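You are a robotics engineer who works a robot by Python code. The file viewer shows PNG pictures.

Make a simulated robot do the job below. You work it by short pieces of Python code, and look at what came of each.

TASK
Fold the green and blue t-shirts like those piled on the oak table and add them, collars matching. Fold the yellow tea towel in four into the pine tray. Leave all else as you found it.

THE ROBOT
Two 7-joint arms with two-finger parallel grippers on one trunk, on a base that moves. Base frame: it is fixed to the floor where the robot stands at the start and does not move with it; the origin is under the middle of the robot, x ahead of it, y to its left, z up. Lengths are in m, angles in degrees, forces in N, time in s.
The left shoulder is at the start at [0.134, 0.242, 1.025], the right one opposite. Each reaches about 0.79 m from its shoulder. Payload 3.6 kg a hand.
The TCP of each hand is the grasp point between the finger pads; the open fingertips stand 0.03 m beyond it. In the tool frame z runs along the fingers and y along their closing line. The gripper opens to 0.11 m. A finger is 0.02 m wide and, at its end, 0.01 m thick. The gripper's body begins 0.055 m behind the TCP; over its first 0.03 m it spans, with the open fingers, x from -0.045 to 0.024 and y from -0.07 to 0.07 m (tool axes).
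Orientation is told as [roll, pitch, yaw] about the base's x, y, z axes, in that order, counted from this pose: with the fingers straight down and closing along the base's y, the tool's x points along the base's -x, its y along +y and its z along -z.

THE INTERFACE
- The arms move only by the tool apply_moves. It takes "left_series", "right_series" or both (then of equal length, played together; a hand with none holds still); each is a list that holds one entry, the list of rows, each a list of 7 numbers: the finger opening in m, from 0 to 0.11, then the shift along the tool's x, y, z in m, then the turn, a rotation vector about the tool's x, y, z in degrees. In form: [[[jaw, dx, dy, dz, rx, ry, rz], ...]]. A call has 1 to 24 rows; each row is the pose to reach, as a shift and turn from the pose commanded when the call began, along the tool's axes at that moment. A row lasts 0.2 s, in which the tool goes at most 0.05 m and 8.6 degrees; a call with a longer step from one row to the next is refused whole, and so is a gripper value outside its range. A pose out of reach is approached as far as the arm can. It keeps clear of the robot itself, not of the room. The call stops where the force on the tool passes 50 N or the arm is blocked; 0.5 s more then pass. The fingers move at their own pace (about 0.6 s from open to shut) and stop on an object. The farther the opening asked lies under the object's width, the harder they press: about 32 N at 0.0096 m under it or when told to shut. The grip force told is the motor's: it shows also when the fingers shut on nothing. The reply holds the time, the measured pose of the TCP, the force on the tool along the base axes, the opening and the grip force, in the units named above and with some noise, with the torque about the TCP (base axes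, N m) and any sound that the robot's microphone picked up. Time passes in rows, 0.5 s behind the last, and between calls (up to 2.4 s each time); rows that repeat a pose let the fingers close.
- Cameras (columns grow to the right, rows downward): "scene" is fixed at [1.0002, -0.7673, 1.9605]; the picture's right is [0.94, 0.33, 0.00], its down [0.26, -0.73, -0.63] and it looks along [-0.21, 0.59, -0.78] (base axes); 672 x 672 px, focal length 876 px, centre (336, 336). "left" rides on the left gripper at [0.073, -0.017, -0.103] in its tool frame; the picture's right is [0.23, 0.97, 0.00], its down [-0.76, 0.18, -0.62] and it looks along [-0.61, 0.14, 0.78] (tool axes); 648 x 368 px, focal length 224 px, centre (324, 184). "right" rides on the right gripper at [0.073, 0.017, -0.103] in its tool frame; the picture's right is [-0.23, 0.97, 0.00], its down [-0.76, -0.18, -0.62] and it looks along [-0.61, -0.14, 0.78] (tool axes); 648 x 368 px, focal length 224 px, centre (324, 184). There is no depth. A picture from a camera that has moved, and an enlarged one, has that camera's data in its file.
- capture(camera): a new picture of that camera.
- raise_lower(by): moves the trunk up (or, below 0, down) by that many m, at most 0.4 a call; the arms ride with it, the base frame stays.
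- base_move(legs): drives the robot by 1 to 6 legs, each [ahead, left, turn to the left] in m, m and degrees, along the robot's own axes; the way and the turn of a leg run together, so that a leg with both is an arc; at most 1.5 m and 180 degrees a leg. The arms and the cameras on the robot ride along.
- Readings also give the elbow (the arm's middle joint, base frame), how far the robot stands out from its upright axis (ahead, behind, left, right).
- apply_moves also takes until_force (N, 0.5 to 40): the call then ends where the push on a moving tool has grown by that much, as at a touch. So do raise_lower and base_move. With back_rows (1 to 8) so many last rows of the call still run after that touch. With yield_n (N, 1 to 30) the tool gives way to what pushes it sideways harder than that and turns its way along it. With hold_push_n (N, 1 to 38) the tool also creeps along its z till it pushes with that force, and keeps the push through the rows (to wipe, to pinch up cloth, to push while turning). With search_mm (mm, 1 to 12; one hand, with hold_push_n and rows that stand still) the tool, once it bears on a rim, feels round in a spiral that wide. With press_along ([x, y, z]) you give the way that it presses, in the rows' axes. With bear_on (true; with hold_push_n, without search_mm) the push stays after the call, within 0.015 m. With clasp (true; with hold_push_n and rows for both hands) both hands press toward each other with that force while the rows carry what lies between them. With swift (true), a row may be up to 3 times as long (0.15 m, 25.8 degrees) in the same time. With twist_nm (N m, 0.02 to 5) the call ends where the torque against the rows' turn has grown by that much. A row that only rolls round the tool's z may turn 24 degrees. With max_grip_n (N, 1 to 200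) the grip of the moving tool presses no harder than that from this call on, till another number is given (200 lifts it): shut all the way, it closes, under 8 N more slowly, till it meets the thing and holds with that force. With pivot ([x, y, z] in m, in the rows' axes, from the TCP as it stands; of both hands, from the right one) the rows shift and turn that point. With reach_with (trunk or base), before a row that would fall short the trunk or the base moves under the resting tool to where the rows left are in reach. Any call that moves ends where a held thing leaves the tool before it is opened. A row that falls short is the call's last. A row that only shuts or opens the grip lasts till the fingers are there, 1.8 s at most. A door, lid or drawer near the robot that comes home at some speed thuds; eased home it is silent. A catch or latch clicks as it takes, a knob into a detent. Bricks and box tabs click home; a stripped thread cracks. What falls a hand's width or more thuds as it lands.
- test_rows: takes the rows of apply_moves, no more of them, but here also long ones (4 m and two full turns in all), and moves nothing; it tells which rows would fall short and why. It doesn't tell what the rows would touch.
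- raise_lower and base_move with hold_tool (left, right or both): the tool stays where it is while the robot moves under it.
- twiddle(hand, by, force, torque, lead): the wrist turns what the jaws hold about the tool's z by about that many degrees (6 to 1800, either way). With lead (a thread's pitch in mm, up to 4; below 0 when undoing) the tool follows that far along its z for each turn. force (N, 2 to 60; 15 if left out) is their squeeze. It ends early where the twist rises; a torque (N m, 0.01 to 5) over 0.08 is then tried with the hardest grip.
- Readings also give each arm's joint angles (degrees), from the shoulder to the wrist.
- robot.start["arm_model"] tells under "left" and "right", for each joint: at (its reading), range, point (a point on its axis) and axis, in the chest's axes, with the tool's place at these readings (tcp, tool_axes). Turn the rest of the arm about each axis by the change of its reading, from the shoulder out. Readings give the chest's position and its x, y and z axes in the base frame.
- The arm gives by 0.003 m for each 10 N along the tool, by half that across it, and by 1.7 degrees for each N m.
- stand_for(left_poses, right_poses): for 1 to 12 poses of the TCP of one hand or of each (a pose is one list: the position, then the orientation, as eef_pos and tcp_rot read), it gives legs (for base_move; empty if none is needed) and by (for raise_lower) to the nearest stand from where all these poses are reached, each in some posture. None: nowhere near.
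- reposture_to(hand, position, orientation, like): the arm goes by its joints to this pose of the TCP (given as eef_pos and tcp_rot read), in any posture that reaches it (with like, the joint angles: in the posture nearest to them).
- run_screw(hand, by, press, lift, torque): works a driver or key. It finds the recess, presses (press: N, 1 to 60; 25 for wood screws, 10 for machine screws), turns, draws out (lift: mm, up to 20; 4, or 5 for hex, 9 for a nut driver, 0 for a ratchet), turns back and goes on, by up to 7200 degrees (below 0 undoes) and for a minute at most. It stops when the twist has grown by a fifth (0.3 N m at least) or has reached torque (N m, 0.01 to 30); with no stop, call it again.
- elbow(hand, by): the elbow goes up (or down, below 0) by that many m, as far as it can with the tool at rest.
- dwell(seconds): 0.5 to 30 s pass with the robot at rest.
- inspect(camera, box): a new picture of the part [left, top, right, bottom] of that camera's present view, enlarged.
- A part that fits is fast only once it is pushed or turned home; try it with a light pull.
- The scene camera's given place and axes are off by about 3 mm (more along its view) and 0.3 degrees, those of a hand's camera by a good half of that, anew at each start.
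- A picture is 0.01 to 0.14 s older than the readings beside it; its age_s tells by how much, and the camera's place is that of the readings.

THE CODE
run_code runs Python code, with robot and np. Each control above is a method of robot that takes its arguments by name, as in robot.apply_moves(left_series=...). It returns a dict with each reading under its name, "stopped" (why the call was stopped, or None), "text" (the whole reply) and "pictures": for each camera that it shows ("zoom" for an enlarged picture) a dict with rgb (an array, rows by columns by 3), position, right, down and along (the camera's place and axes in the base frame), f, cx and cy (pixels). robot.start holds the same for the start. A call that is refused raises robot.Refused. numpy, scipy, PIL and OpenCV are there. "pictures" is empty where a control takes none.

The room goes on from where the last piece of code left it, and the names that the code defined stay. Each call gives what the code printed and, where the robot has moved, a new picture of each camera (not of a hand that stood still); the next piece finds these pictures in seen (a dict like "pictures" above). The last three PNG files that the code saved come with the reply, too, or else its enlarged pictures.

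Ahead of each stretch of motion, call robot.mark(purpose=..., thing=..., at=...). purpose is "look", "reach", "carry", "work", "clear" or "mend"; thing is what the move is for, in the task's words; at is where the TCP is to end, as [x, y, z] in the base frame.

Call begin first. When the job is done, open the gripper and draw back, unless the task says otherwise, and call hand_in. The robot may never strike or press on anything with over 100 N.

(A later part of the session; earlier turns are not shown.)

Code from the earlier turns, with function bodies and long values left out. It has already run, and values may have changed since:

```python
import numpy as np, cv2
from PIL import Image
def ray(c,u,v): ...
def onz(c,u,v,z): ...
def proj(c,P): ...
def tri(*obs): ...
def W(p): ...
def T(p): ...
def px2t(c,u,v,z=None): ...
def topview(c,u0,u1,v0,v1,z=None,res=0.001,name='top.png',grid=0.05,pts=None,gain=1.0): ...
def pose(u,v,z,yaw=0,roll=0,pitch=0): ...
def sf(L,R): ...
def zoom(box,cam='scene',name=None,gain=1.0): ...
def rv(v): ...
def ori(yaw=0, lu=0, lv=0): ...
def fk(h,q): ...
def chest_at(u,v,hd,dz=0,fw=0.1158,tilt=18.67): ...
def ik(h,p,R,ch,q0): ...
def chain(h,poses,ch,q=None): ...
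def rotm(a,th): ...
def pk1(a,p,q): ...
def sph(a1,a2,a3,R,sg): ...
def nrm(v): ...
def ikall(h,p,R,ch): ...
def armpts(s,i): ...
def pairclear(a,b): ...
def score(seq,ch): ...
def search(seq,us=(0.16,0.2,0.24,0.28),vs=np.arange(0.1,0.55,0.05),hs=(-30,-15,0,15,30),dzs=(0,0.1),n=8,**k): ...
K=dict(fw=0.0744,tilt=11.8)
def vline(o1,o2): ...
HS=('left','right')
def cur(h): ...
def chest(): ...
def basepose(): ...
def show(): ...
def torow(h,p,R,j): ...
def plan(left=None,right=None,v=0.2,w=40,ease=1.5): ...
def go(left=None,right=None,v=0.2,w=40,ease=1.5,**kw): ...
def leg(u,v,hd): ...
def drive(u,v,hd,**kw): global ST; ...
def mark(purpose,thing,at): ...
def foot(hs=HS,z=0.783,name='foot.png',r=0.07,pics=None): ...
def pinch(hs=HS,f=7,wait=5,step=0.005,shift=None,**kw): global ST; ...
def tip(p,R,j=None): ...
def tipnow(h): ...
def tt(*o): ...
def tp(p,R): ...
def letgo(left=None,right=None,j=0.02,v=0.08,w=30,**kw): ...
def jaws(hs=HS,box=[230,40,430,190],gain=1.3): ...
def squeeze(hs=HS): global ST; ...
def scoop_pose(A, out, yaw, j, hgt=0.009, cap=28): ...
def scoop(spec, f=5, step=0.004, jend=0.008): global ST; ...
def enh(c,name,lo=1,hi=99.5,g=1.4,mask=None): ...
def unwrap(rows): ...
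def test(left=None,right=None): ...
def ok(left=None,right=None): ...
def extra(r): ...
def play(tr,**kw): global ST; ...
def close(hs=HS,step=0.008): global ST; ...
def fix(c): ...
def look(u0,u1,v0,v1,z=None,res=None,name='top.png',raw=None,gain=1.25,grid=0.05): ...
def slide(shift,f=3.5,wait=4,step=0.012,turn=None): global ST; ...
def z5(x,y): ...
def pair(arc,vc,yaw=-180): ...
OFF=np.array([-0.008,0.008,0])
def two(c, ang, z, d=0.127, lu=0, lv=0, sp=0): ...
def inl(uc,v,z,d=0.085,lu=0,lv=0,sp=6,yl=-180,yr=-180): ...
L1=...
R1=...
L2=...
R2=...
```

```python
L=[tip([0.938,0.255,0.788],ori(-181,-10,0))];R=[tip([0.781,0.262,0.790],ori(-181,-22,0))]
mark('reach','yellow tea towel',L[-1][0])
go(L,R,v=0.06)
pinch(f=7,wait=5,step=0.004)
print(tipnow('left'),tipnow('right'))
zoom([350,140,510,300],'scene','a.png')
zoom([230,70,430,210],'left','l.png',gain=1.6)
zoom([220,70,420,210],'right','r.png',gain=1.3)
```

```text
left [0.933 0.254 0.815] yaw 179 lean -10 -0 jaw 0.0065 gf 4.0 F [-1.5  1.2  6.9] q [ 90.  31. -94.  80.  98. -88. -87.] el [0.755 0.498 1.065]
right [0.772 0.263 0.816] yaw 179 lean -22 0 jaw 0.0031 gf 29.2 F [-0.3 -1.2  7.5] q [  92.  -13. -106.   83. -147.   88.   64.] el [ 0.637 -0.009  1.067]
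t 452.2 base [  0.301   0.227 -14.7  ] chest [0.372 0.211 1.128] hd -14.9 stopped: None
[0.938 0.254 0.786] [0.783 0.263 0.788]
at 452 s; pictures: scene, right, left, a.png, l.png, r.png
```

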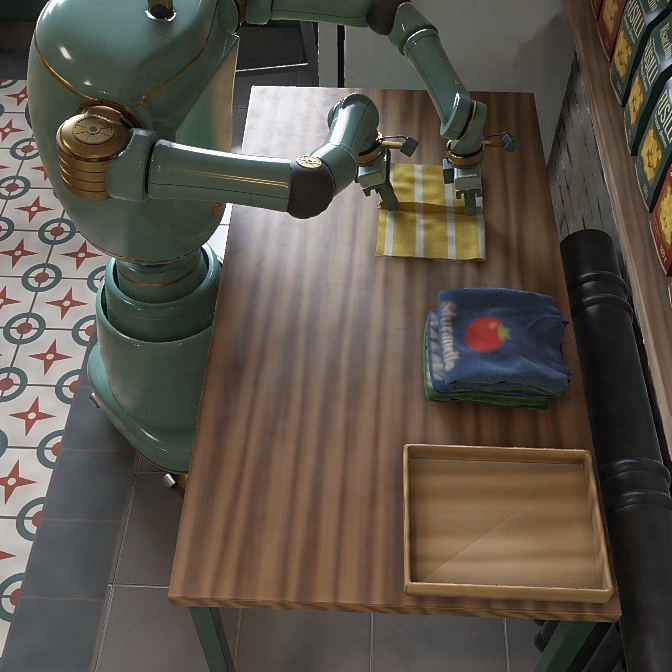

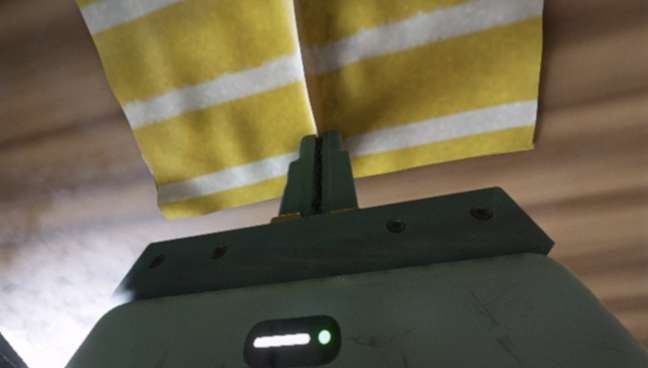

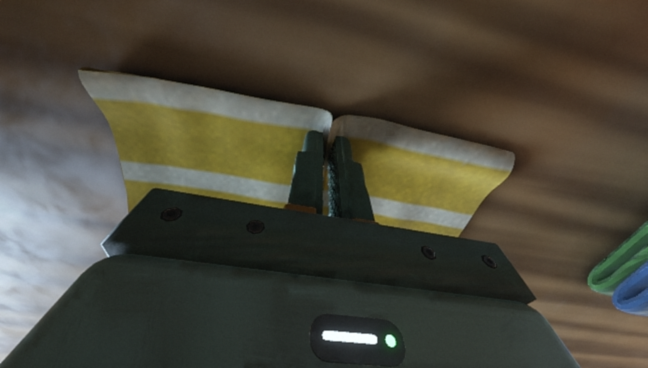

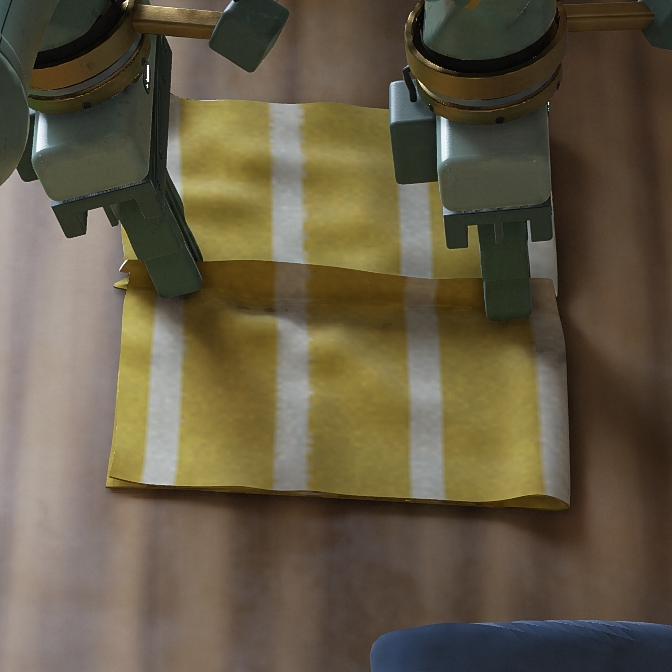

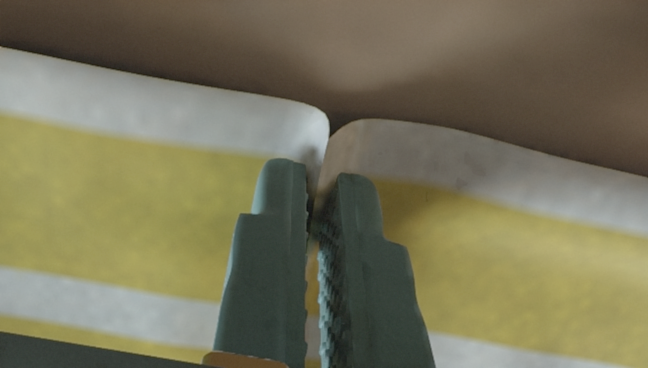

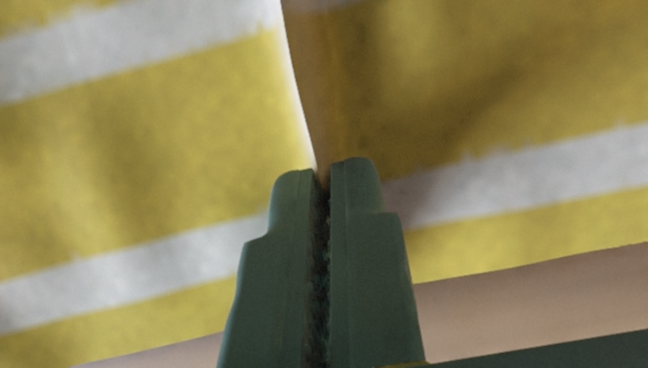

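```python
zoom([365,185,410,230],'scene','a.png',gain=1.7)
```

```text
at 452 s; pictures: a.png
```

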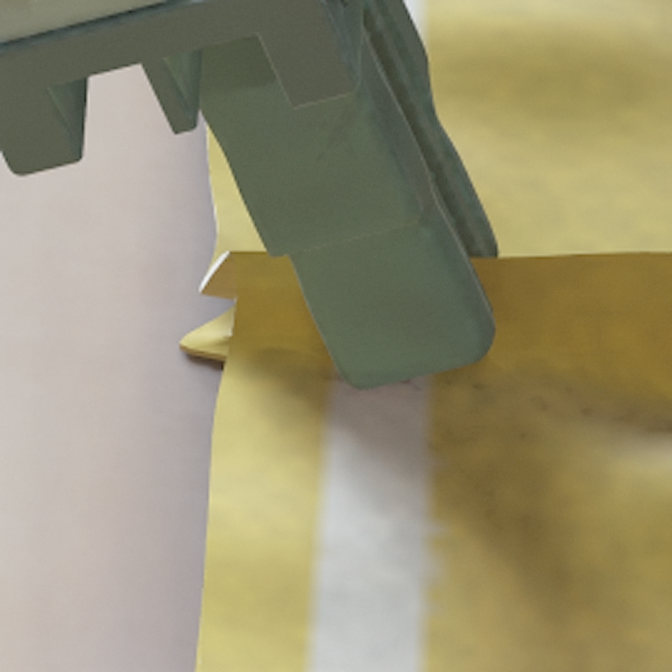

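```python
L=[tip([0.938,0.254,0.826],ori(-181,-10,0))];R=[tip([0.783,0.263,0.828],ori(-181,-22,0))]
mark('work','yellow tea towel',L[-1][0])
go(L,R,v=0.05);show()
zoom([350,140,510,300],'scene','b.png')
zoom([355,165,435,245],'scene','a.png',gain=1.7)
zoom([170,50,470,220],'right','r.png',gain=1.3)
```

```text
left [0.932 0.254 0.853] yaw 179 lean -10 0 jaw 0.0062 gf 3.3 F [-0.4  0.1  0. ] q [ 94.  32. -93.  82. 103. -93. -86.] el [0.758 0.503 1.084]
right [0.772 0.262 0.853] yaw 179 lean -22 -0 jaw 0.0031 gf 29.4 F [-0.2 -0.3  0.2] q [  97.  -12. -102.   86. -144.   91.   62.] el [ 0.64  -0.015  1.09 ]
t 454.5 base [  0.301   0.227 -14.7  ] chest [0.373 0.211 1.128] hd -14.9 stopped: None
at 455 s; pictures: scene, right, left, b.png, a.png, r.png
```

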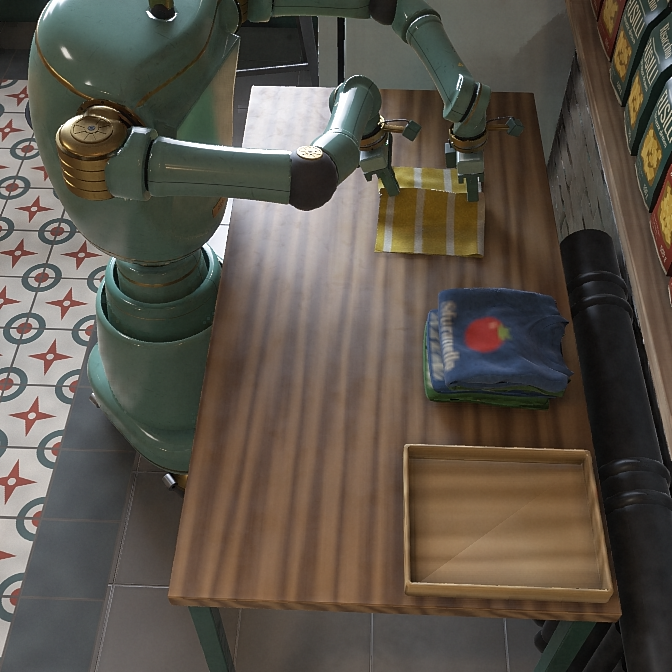

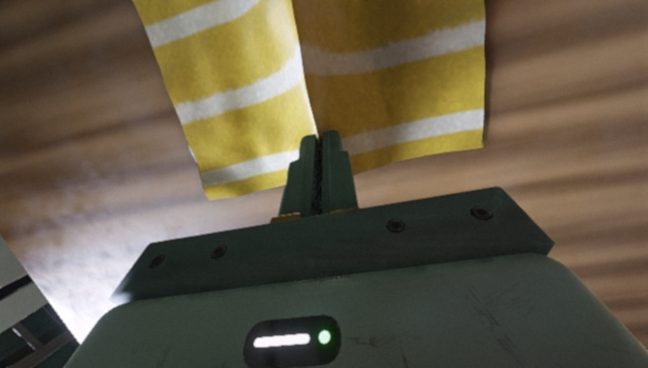

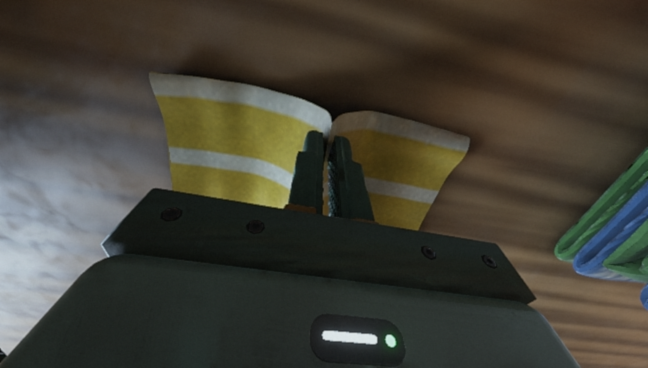

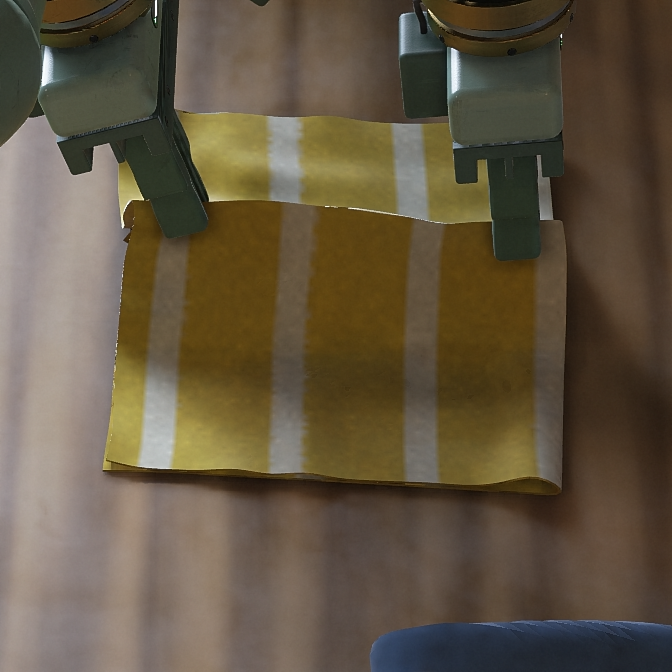

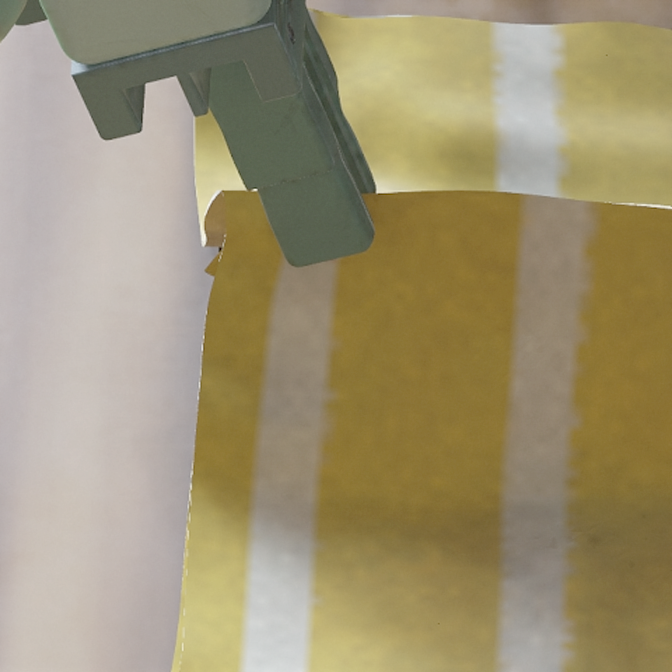

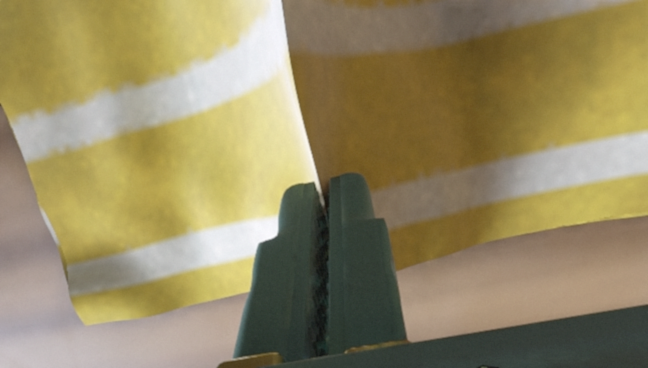

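```python
for lu in (-24,-30,-35):
  for lv in (-10,-20,-30):
    seq=[inl(0.938,-0.27,1.05,d=0.0775,lu=lu,lv=0),inl(0.938,-0.275,0.93,d=0.0775,lu=lu,lv=0),inl(0.938,-0.46,0.80,d=0.0775,lu=lu,lv=lv)]
    print('lu',lu,'lv',lv);search(seq,us=(0.27,0.30,0.325),vs=(-0.14,-0.18,-0.22,-0.26,-0.30),hs=(-55,-50,-45,-40,-35,-30,-25),dzs=(0.1,),n=7,**K)
```

```text
lu -24 lv -10
0
[]
lu -24 lv -20
0
[]
lu -24 lv -30
0
[]
lu -30 lv -10
3
[[  0.829   0.325  -0.22  -35.      0.1     0.829   0.022]
 [  0.737   0.325  -0.18  -40.      0.1     0.737   0.022]
 [  0.348   0.325  -0.26  -30.      0.1     0.348   0.02 ]]
lu -30 lv -20
0
[]
lu -30 lv -30
0
[]
lu -35 lv -10
6
[[  4.606   0.325  -0.26  -25.      0.1     7.389   0.012]
 [  2.794   0.325  -0.18  -40.      0.1     2.794   0.02 ]
 [  2.569   0.325  -0.22  -35.      0.1     2.569   0.017]
 [  2.337   0.325  -0.14  -45.      0.1     2.337   0.017]
 [  1.821   0.325  -0.26  -30.      0.1     1.821   0.017]
 [  0.684   0.325  -0.3   -25.      0.1     0.684   0.016]]
lu -35 lv -20
1
[[  0.684   0.325  -0.3   -25.      0.1     0.684   0.006]]
lu -35 lv -30
0
[]
at 455 s; pictures: none, as the robot has not moved
```

```python
cb=zoom([20,200,340,520],'scene','a.png',gain=1.4)
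print(robot.start['text'][:1800])
```

```text
clock: 0.0
left_eef_pos: [0.504, 0.2698, 1.0397]
left_tcp_rot: [-0.3, -0.1, -0.2]
left_contact_force: [0.0, 0.0, 0.0]
left_moment: [0.0, 0.0, 0.0]
left_grip_width: 0.1099
left_gripper_force: 0.1
left_joint angles: [142.2, 52.3, -95.9, 102.1, 164.1, -133.4, 101.3]
left_elbow: [0.314, 0.4711, 1.141]
right_eef_pos: [0.382, -0.1537, 0.9782]
right_tcp_rot: [0.0, -0.1, 0.0]
right_contact_force: [0.0, 0.0, 0.0]
right_moment: [0.0, 0.0, 0.0]
right_grip_width: 0.1099
right_gripper_force: 0.0
right_joint angles: [125.0, 43.3, -75.0, 131.9, -107.6, 125.7, -131.6]
right_elbow: [0.3681, -0.4348, 1.1022]
trunk travel left (down, up): [-0.145, 0.618]
robot x, y, heading: [0.0023, -0.0057, 0.2]
stands out: [0.56, 0.27, 0.54, 0.51]
chest position: [0.1158, 0.0001, 1.0312]
chest axes: [[0.9474, 0.0, -0.3201], [0.0, 1.0, 0.0], [0.3201, 0.0, 0.9474]]
at 455 s; pictures: a.png
```

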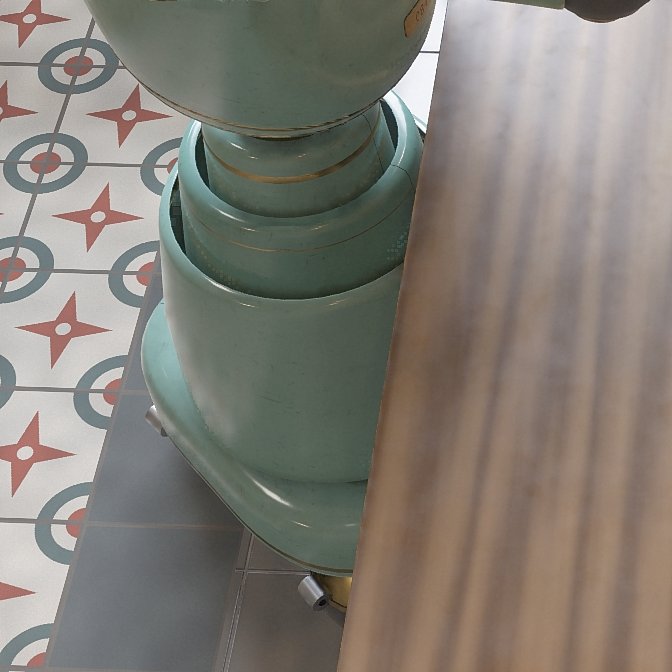

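```python
for lu in (-18,-24,-30):
  for lv in (30,42):
    seq=[inl(0.938,-0.52,1.05,d=0.0775,lu=lu,lv=lv),inl(0.938,-0.53,0.93,d=0.0775,lu=lu,lv=lv),inl(0.938,-0.36,0.80,d=0.0775,lu=lu,lv=30),inl(0.938,-0.335,0.80,d=0.0775,lu=lu,lv=15)]
    print('lu',lu,'lv',lv);search(seq,us=(0.27,0.30,0.325),vs=(-0.14,-0.18,-0.22,-0.26,-0.30),hs=(-45,-40,-35,-30,-25,-20,-15,-10),dzs=(0.1,),n=10,**K)
for xy in [(312,592),(155,418)]:
    p=px2t(cb,*xy,0.05);d=p[:2]-basepose()[:2];print(p,np.linalg.norm(d),np.degrees(np.arctan2(d[1],d[0]))+14.7)
for xy in [(142,360),(165,430),(210,490),(260,545),(310,570),(350,572)]:
    p=px2t(cb,*xy,0.17);d=p[:2]-basepose()[:2];print(p,np.linalg.norm(d),np.degrees(np.arctan2(d[1],d[0]))+14.7)
```

```text
lu -18 lv 30
1
[[  4.626   0.325  -0.3   -15.      0.1     4.626   0.031]]
lu -18 lv 42
7
[[  5.063   0.325  -0.26  -20.      0.1     5.063   0.042]
 [  5.023   0.325  -0.22  -25.      0.1     5.023   0.042]
 [  4.626   0.325  -0.3   -15.      0.1     4.626   0.039]
 [  4.382   0.325  -0.18  -30.      0.1     4.382   0.042]
 [  2.957   0.325  -0.14  -35.      0.1     2.957   0.042]
 [  1.167   0.3    -0.26  -20.      0.1     1.167   0.036]
 [  0.65    0.3    -0.22  -25.      0.1     0.65    0.039]]
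lu -24 lv 30
8
[[  7.879   0.325  -0.22  -25.      0.1     7.879   0.035]
 [  7.612   0.325  -0.26  -20.      0.1     7.612   0.035]
 [  7.603   0.325  -0.18  -30.      0.1     7.603   0.036]
 [  6.924   0.325  -0.3   -15.      0.1     6.924   0.032]
 [  6.315   0.325  -0.14  -35.      0.1     6.315   0.035]
 [  0.878   0.325  -0.22  -30.      0.1     0.878   0.037]
 [  0.715   0.325  -0.26  -25.      0.1     0.715   0.037]
 [  0.465   0.325  -0.18  -35.      0.1     0.465   0.037]]
lu -24 lv 42
18
[[ 14.687   0.325  -0.22  -20.      0.1    14.687   0.037]
 [ 14.23    0.325  -0.26  -15.      0.1    14.4     0.036]
 [ 13.767   0.325  -0.3   -10.      0.1    13.767   0.035]
 [ 13.468   0.325  -0.18  -25.      0.1    13.468   0.037]
 [ 12.617   0.325  -0.14  -30.      0.1    12.617   0.037]
 [  7.879   0.325  -0.22  -25.      0.1     7.879   0.037]
 [  7.612   0.325  -0.26  -20.      0.1     7.612   0.037]
 [  7.603   0.325  -0.18  -30.      0.1     7.603   0.037]
 [  6.924   0.325  -0.3   -15.      0.1     6.924   0.037]
 [  6.315   0.325  -0.14  -35.      0.1     6.315   0.037]]
lu -30 lv 30
19
[[ 11.138   0.325  -0.22  -20.      0.1    16.761   0.028]
 [ 10.955   0.325  -0.18  -25.      0.1    15.938   0.027]
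 [ 10.698   0.325  -0.26  -15.      0.1    16.2     0.027]
 [ 10.331   0.325  -0.18  -30.      0.1    10.331   0.029]
 [ 10.305   0.325  -0.22  -25.      0.1    10.305   0.029]
 [  9.917   0.325  -0.3   -10.      0.1    15.318   0.025]
 [  9.764   0.325  -0.26  -20.      0.1     9.764   0.029]
 [  9.163   0.325  -0.14  -35.      0.1     9.163   0.029]
 [  8.834   0.325  -0.3   -15.      0.1     8.834   0.029]
 [  7.157   0.3    -0.26  -20.      0.1     7.157   0.026]]
lu -30 lv 42
32
[[ 11.531   0.325  -0.18  -25.      0.1    15.938   0.029]
 [ 11.531   0.325  -0.3   -10.      0.1    12.969   0.029]
 [ 11.531   0.325  -0.14  -30.      0.1    15.034   0.029]
 [ 11.531   0.325  -0.18  -20.      0.1    13.188   0.029]
 [ 11.531   0.325  -0.22  -20.      0.1    16.761   0.029]
 [ 11.531   0.3    -0.14  -30.      0.1    11.561   0.029]
 [ 11.531   0.3    -0.18  -25.      0.1    13.073   0.029]
 [ 11.531   0.3    -0.26  -15.      0.1    13.896   0.029]
 [ 11.531   0.325  -0.22  -15.      0.1    13.418   0.029]
 [ 11.531   0.325  -0.26  -15.      0.1    13.02    0.029]]
[0.277 0.04  0.05 ] 0.18945172844404978 -82.60491233557744
[0.039 0.279 0.05 ] 0.2672750409803602 183.51601837649594
[0.048 0.282 0.17 ] 0.25832796024855265 182.60222928799536
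[0.098 0.181 0.17 ] 0.2083674909406015 -152.36168128681484
[0.167 0.1   0.17 ] 0.1847341465506794 -121.7212397928965
[0.237 0.03  0.17 ] 0.20748341187071828 -93.09225595202012
[0.299 0.    0.17 ] 0.22726576324593495 -75.81664406535349
[ 0.344 -0.001  0.17 ] 0.2319860304150039 -64.6620535133687
at 455 s; pictures: none, as the robot has not moved
```

```python
B1=np.array([0.315,-0.19,-25.0]);B0=basepose().copy()
def back(pR,B1=B1):
    b=basepose();Rz=rv([0,0,b[2]-B1[2]]);p,R=pR[:2]
    return (np.array([b[0],b[1],0])+Rz@(p-np.array([B1[0],B1[1],0])),Rz@R)
e=inl(0.912,-0.46,1.08,d=0.0775,lu=-26,lv=25)
L=[tip([0.938,0.254,0.93],ori(-181,-11,0)),tip([0.96,0.21,1.04],ori(-178,-14,7)),back(e[0])]
R=[tip([0.783,0.263,0.932],ori(-181,-23,0)),tip([0.805,0.207,1.041],ori(-178,-26,7)),back(e[1])]
print(L[-1][0],R[-1][0])
if ok(L,R):
    mark('carry','yellow tea towel',L[-1][0])
    go(L,R,v=0.12,w=30);show()
    zoom([380,130,580,330],'scene','a.png')
```

```text
[1.001 0.093 1.105] [0.843 0.064 1.103]
TEST every row is in reach
left [1.001 0.094 1.105] yaw -174 lean -24 20 jaw 0.0038 gf 31.9 F [-3.4 -0.4  0.1] q [113.   9. -80.  51. 108. -90. -85.] el [0.754 0.38  1.188]
right [0.845 0.062 1.102] yaw -177 lean -35 17 jaw 0.0029 gf 28.9 F [ 2.8  0.7 -0.4] q [ 131.   11. -102.   95. -134.  103.   26.] el [ 0.587 -0.128  1.271]
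t 458.6 base [  0.301   0.227 -14.7  ] chest [0.373 0.211 1.128] hd -14.9 stopped: None
at 459 s; pictures: scene, right, left, a.png
```

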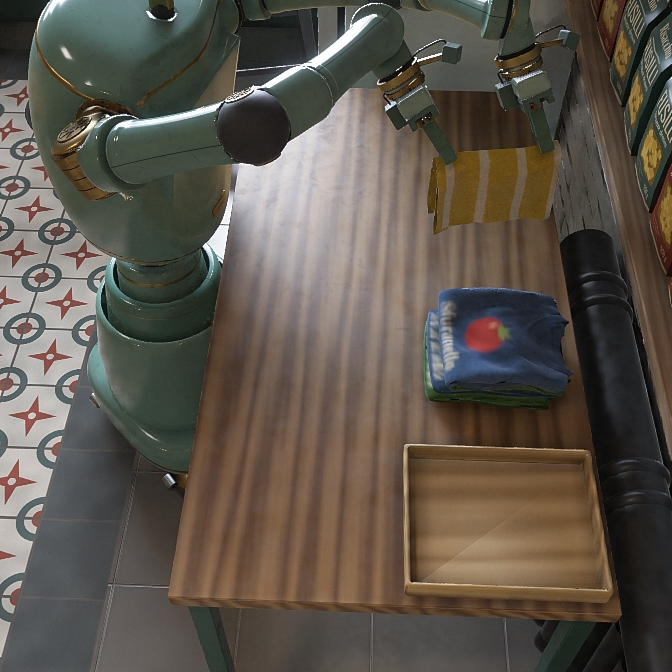

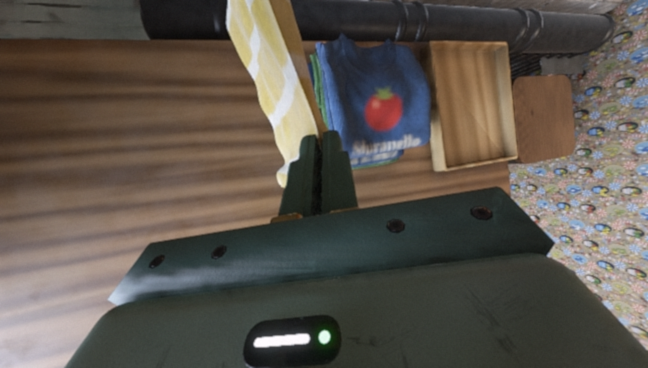

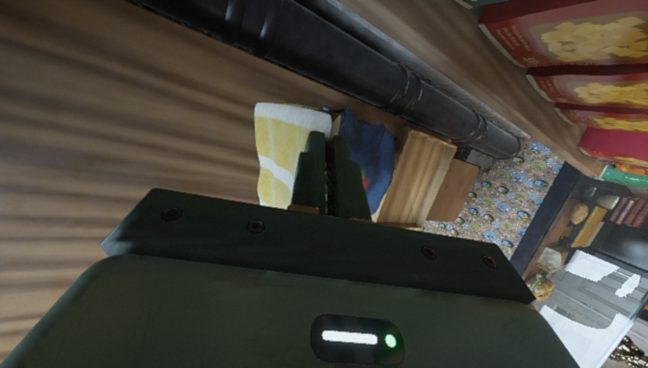

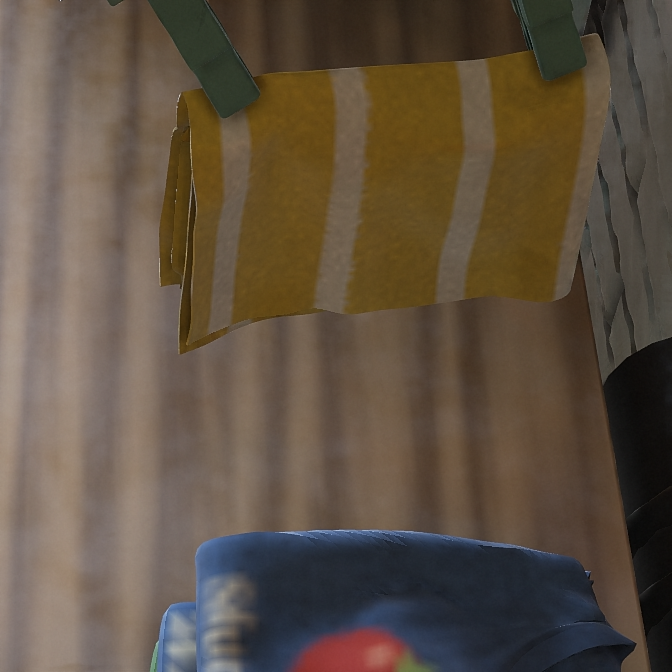

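```python
mark('carry','yellow tea towel',e[0][0])
print(drive(*B1));show()
print(tipnow('left'),tipnow('right'))
c=look(0.75,1.15,-0.6,-0.2,0.79,raw='a.png')
```

```text
True
left [ 0.979 -0.445  1.105] yaw 175 lean -19 25 jaw 0.0038 gf 31.9 F [-3.7  0.3  0.2] q [113.   9. -80.  52. 108. -89. -85.] el [ 0.788 -0.116  1.188]
right [ 0.819 -0.448  1.102] yaw 173 lean -31 23 jaw 0.0029 gf 28.6 F [ 3.2 -0.1 -0.2] q [ 131.   11. -102.   95. -134.  103.   26.] el [ 0.531 -0.589  1.271]
t 462.3 base [  0.313  -0.188 -25.5  ] chest [ 0.382 -0.217  1.128] hd -25.2 stopped: None
[ 0.988 -0.457  1.08 ] [ 0.834 -0.46   1.079]
at 462 s; pictures: scene, right, left, a.png, top.png
```

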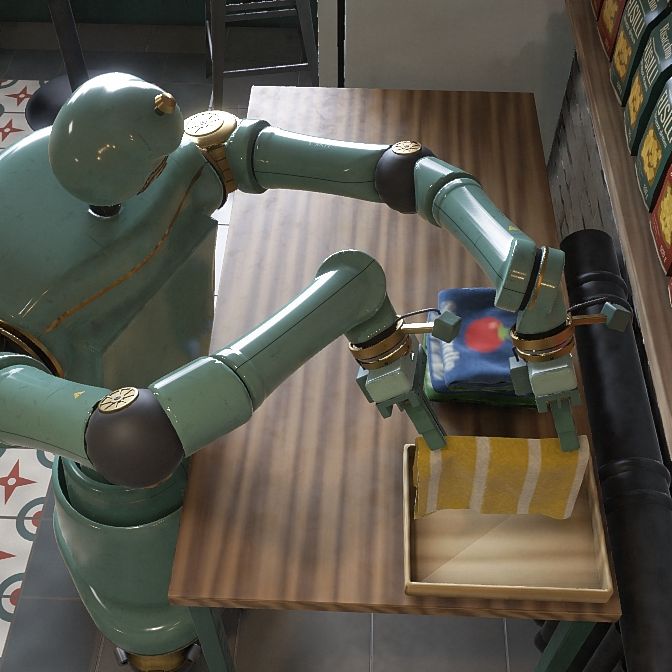

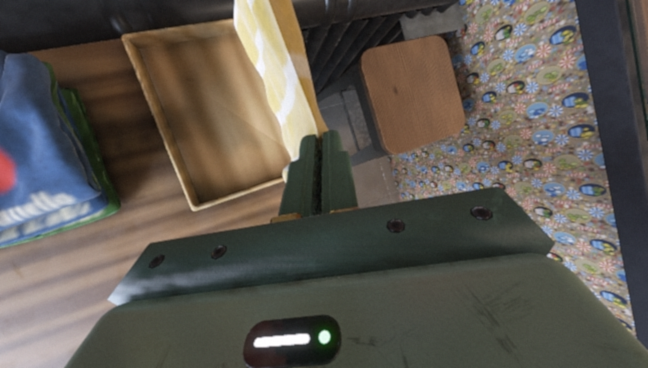

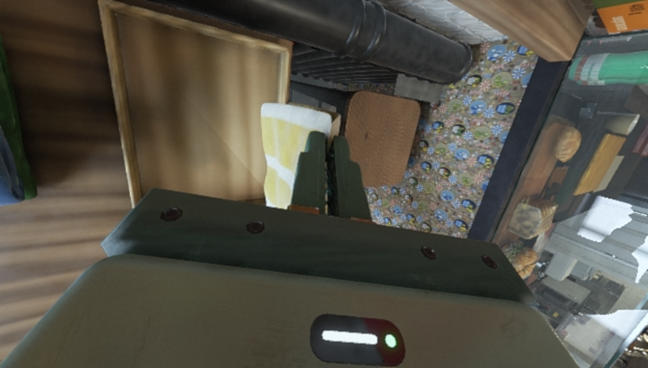

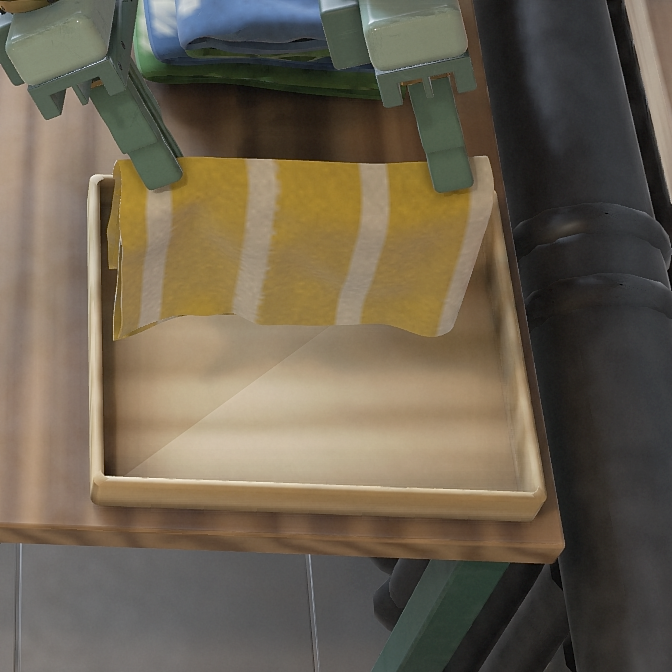

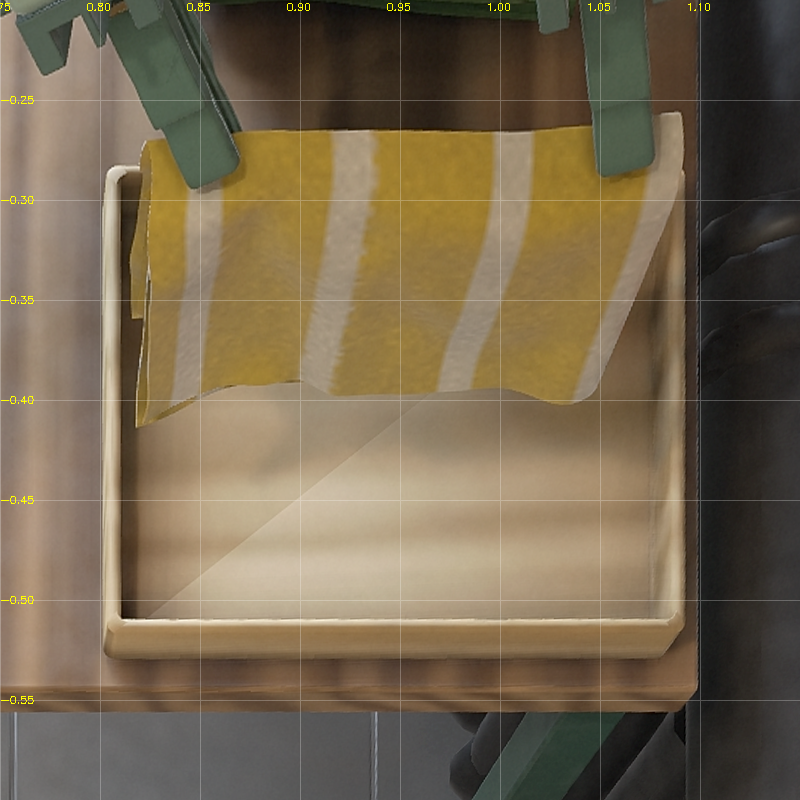

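```python
cl=robot.capture(camera='left')['pictures']['left'];cr=robot.capture(camera='right')['pictures']['right']
ims=[topview(x,0.78,1.13,-0.58,-0.25,z=0.825,res=0.0007,name=None,grid=0.05) for x in (cl,cr,c)]
Image.fromarray(np.hstack(ims)).save('t.png')
for h in HS:
    p,R_=cur(h);t=tipnow(h);s=-np.sign(R_[1,1])
    print(h,proj(c,W([t+R_@np.array([x,s*0.0105,-0.001]) for x in (-0.009,0.009)])))
cl2=zoom([220,80,400,220],'left','l.png',gain=1.0)
print(px2t(cl,256,103,0.955),px2t(cl,263,104,0.955))
```

```text
left [[454.613 188.13 ]
 [488.604 181.199]]
right [[166.059 185.62 ]
 [196.278 174.092]]
[ 1.006 -0.441  0.955] [ 1.006 -0.448  0.955]
at 464 s; pictures: t.png, l.png
```

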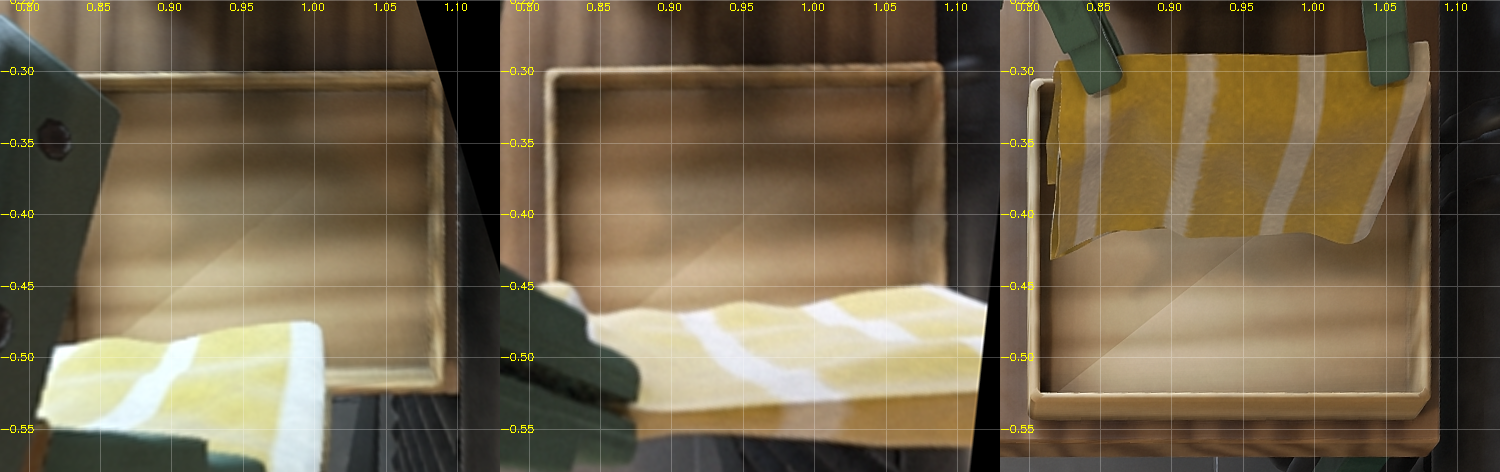

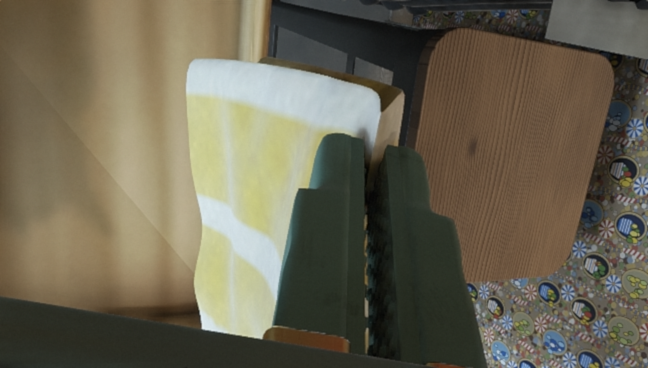

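```python
print(OFF);OFF=np.array(OFF)+[0.009,0.004,0]
def seqLR(s,uc=0.945):
    P=[inl(uc if len(x)<5 else x[4],x[0],x[1],d=0.0762,lu=x[2],lv=x[3]) for x in s];return [p[0] for p in P],[p[1] for p in P]
for lu,lv,vv in [(-27,42,-0.55),(-29,45,-0.55),(-27,42,-0.54)]:
    s=[(-0.52,1.02,lu,lv-6,0.93),(vv,0.965,lu,lv,0.938),(vv,0.925,lu,lv,0.94),(-0.50,0.905,-27,42),(-0.45,0.875,-26,40),(-0.405,0.845,-25,36),(-0.375,0.82,-24,33),(-0.355,0.805,-24,30)]
    print(lu,lv,vv,ok(*seqLR(s)))
```

```text
[-0.008  0.008  0.   ]
TEST every row is in reach
-27 42 -0.55 True
TEST every row is in reach
-29 45 -0.55 True
TEST every row is in reach
-27 42 -0.54 True
at 464 s; pictures: scene
```

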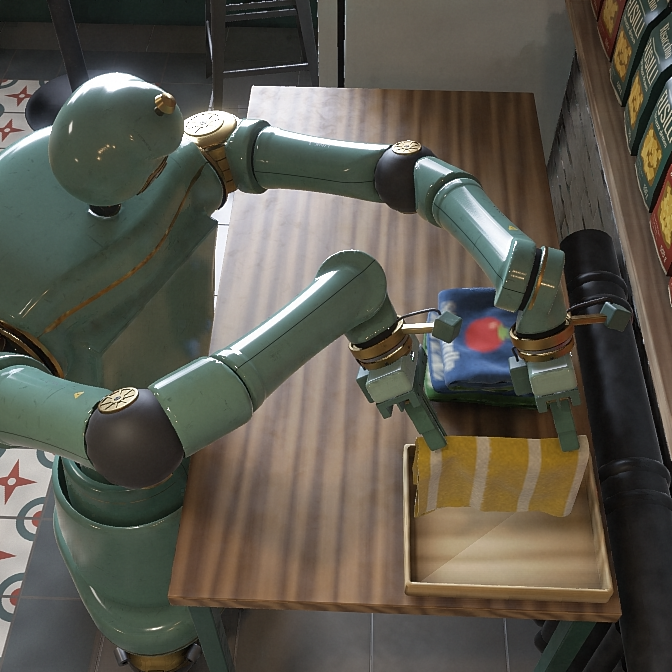

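```python
s=[(-0.52,1.02,-27,36,0.93),(-0.55,0.965,-27,42,0.938),(-0.548,0.927,-27,42,0.942),(-0.50,0.905,-26,41),(-0.45,0.875,-25,38),(-0.425,0.855,-24,35)]
L,R=seqLR(s)
mark('carry','yellow tea towel',L[-1][0])
go(L,R,v=0.09,w=25);show()
c=look(0.75,1.15,-0.6,-0.2,0.79,raw='a.png')
```

```text
left [ 1.013 -0.407  0.878] yaw 174 lean -17 35 jaw 0.0038 gf 31.7 F [-0.4  0.1 -0.2] q [  87.   21.  -81.   59.   91.  -54. -102.] el [ 0.802 -0.057  1.052]
right [ 0.855 -0.408  0.876] yaw 170 lean -28 33 jaw 0.0029 gf 28.5 F [-0.3 -0.5  0.3] q [ 108.  -10. -120.   78. -150.   97.   43.] el [ 0.603 -0.503  1.142]
t 468.4 base [  0.313  -0.188 -25.5  ] chest [ 0.382 -0.217  1.128] hd -25.2 stopped: None
at 469 s; pictures: scene, right, left, a.png, top.png
```

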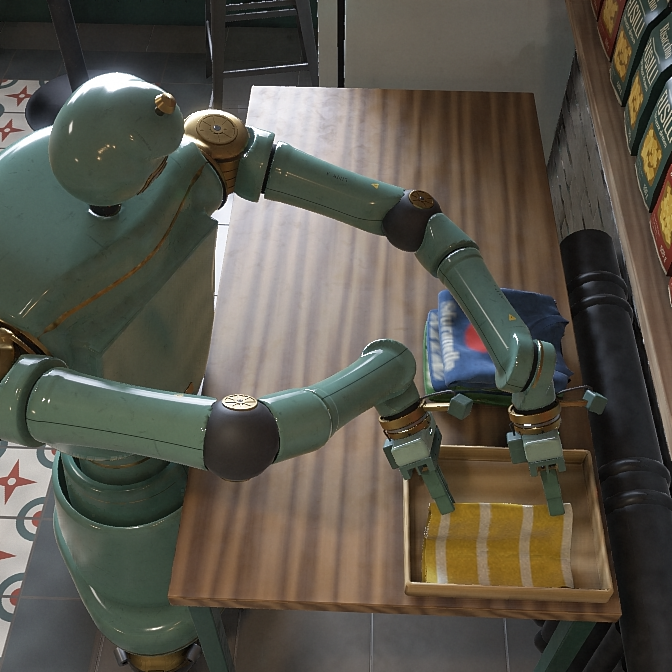

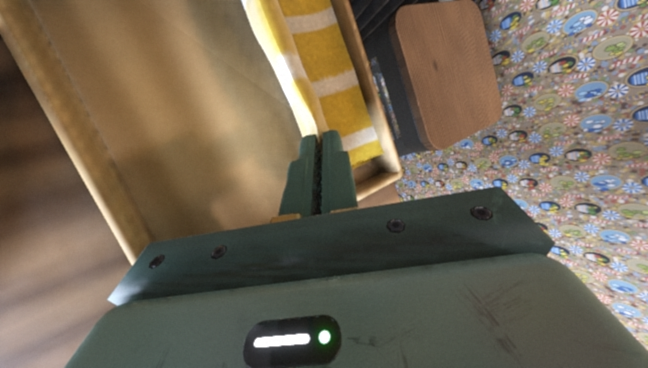

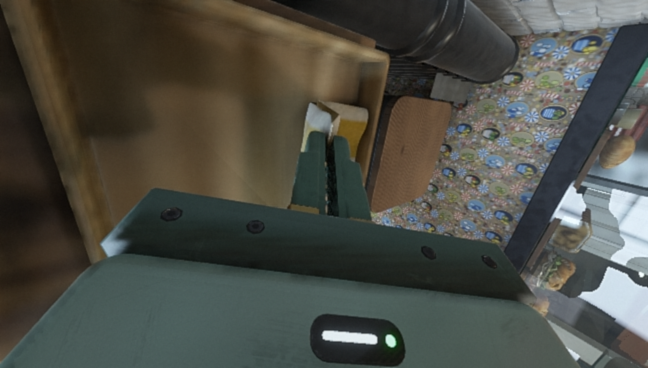

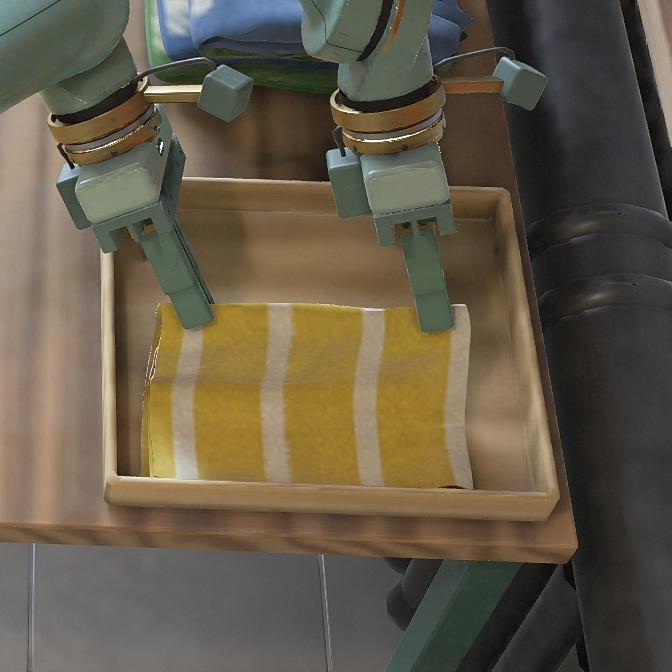

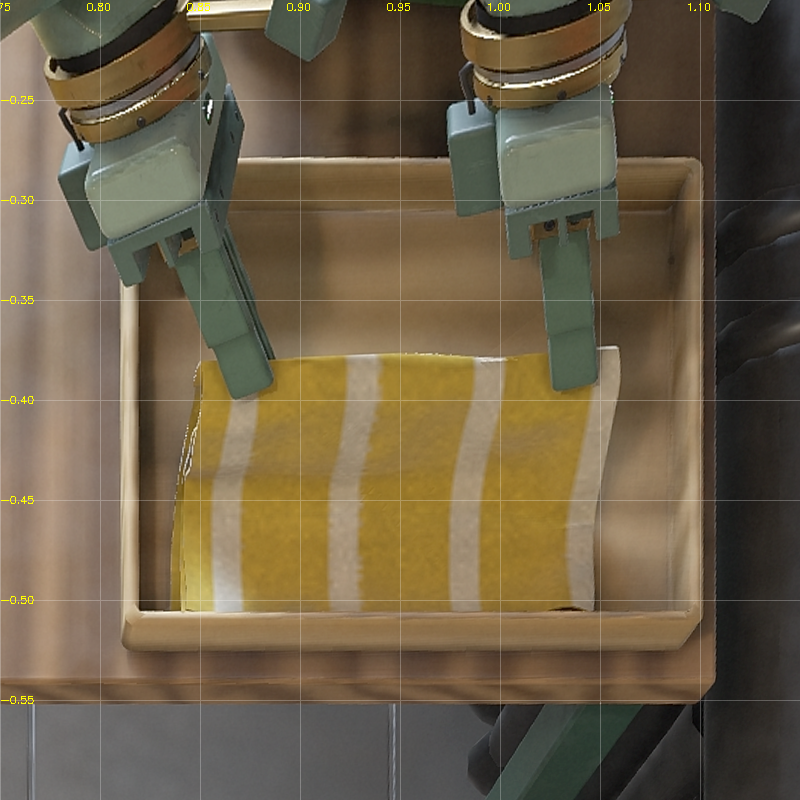

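```python
s=[(-0.392,0.832,-24,35,0.947),(-0.372,0.816,-23,35,0.948),(-0.358,0.809,-23,35,0.948)]
L,R=seqLR(s)
for p,R_ in (L[-1],R[-1]):
    print(np.array([p+R_@np.array([x,y,z]) for x in (-0.045,0.024) for y in (-0.07,) for z in (-0.055,-0.085,-0.12)]), p-0.19*R_[:,2])
if ok(L,R):
    mark('carry','yellow tea towel',L[-1][0])
    go(L,R,v=0.06,w=25);show()
    c=look(0.75,1.15,-0.6,-0.2,0.795,raw='a.png')
```

```text
[[ 0.964 -0.256  0.823]
 [ 0.956 -0.24   0.847]
 [ 0.946 -0.22   0.874]
 [ 1.03  -0.25   0.842]
 [ 1.022 -0.234  0.866]
 [ 1.012 -0.214  0.893]] [ 0.964 -0.234  0.98 ]
[[ 0.804 -0.26   0.81 ]
 [ 0.79  -0.244  0.831]
 [ 0.774 -0.225  0.855]
 [ 0.864 -0.25   0.841]
 [ 0.851 -0.234  0.862]
 [ 0.835 -0.215  0.887]] [ 0.772 -0.237  0.963]
TEST every row is in reach
left [ 1.015 -0.341  0.833] yaw 174 lean -16 34 jaw 0.0038 gf 31.9 F [-0.4  0.1  0.1] q [  82.   31.  -82.   67.   90.  -49. -106.] el [0.801 0.002 1.033]
right [ 0.858 -0.342  0.83 ] yaw 170 lean -27 33 jaw 0.0029 gf 28.7 F [-0.2 -0.4  0.2] q [ 100.  -22. -123.   63. -150.   97.   43.] el [ 0.608 -0.435  1.097]
t 470.7 base [  0.313  -0.188 -25.5  ] chest [ 0.382 -0.217  1.127] hd -25.2 stopped: None
at 471 s; pictures: scene, right, left, a.png, top.png
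```

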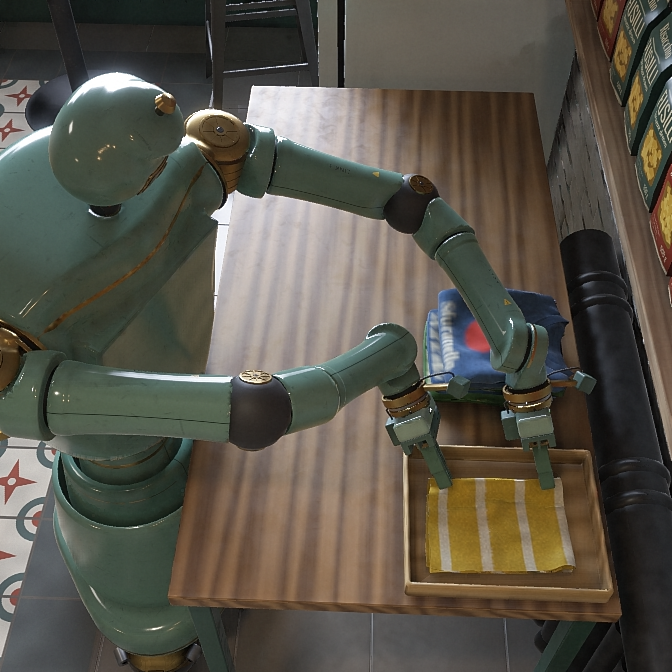

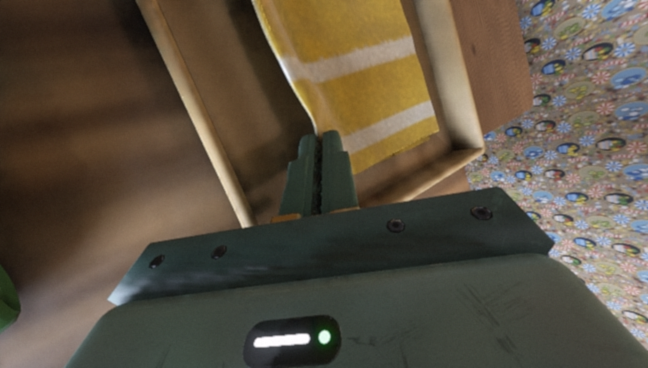

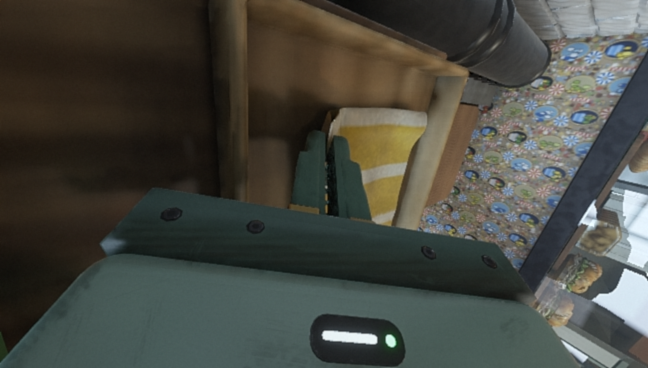

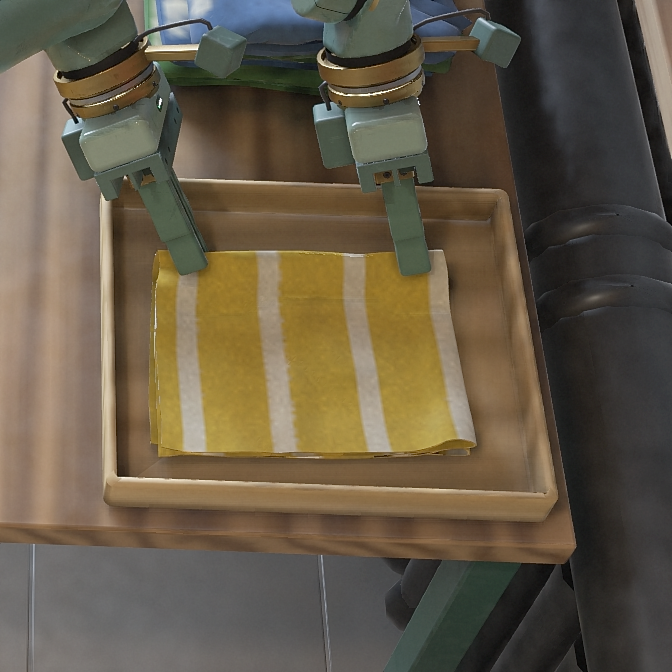

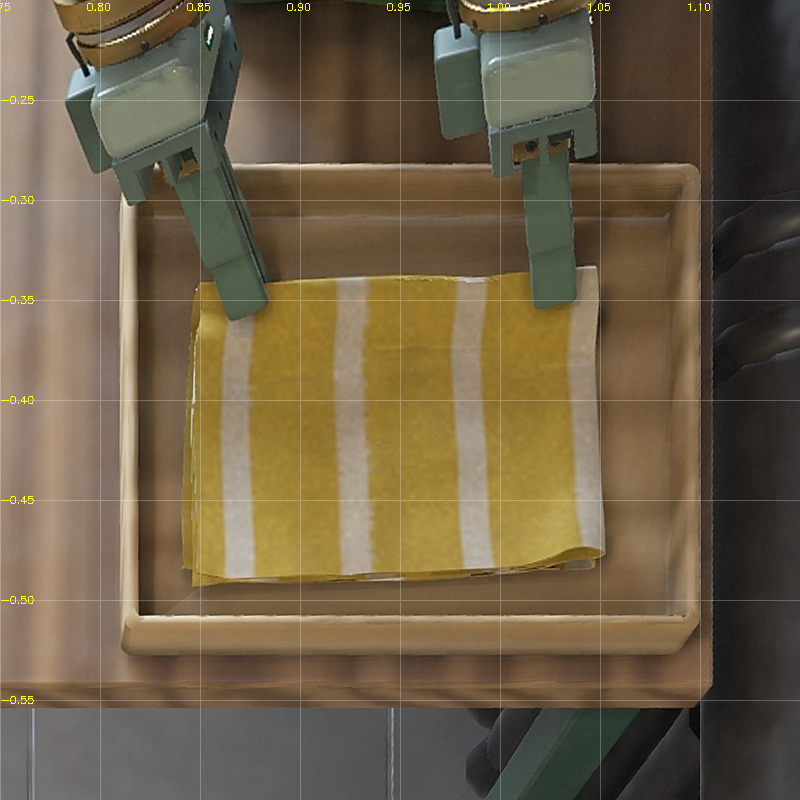

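```python
s=[(-0.347,0.809,-23,27,0.948),(-0.337,0.810,-23,19,0.948),(-0.337,0.835,-23,15,0.945),(-0.345,0.89,-23,14,0.93)]
L,R=seqLR(s)
if ok(L,R):
    mark('clear','yellow tea towel',L[-1][0])
    letgo(L,R,j=0.018,v=0.07,w=20);show()
    c=look(0.75,1.15,-0.6,-0.2,0.795,raw='a.png')
```

```text
TEST every row is in reach
left [ 0.998 -0.338  0.919] yaw 178 lean -16 14 jaw 0.0178 gf 0.0 F [-0.1  0.1  0. ] q [ 98.  26. -90.  69. 100. -81. -86.] el [ 0.814 -0.033  1.107]
right [ 0.84  -0.339  0.915] yaw 177 lean -28 14 jaw 0.018 gf 0.3 F [-0.3 -0.3  0.3] q [ 108.   -4. -106.   86. -142.   91.   44.] el [ 0.596 -0.528  1.15 ]
t 473.9 base [  0.313  -0.188 -25.5  ] chest [ 0.382 -0.217  1.127] hd -25.2 stopped: None
at 474 s; pictures: scene, right, left, a.png, top.png
```

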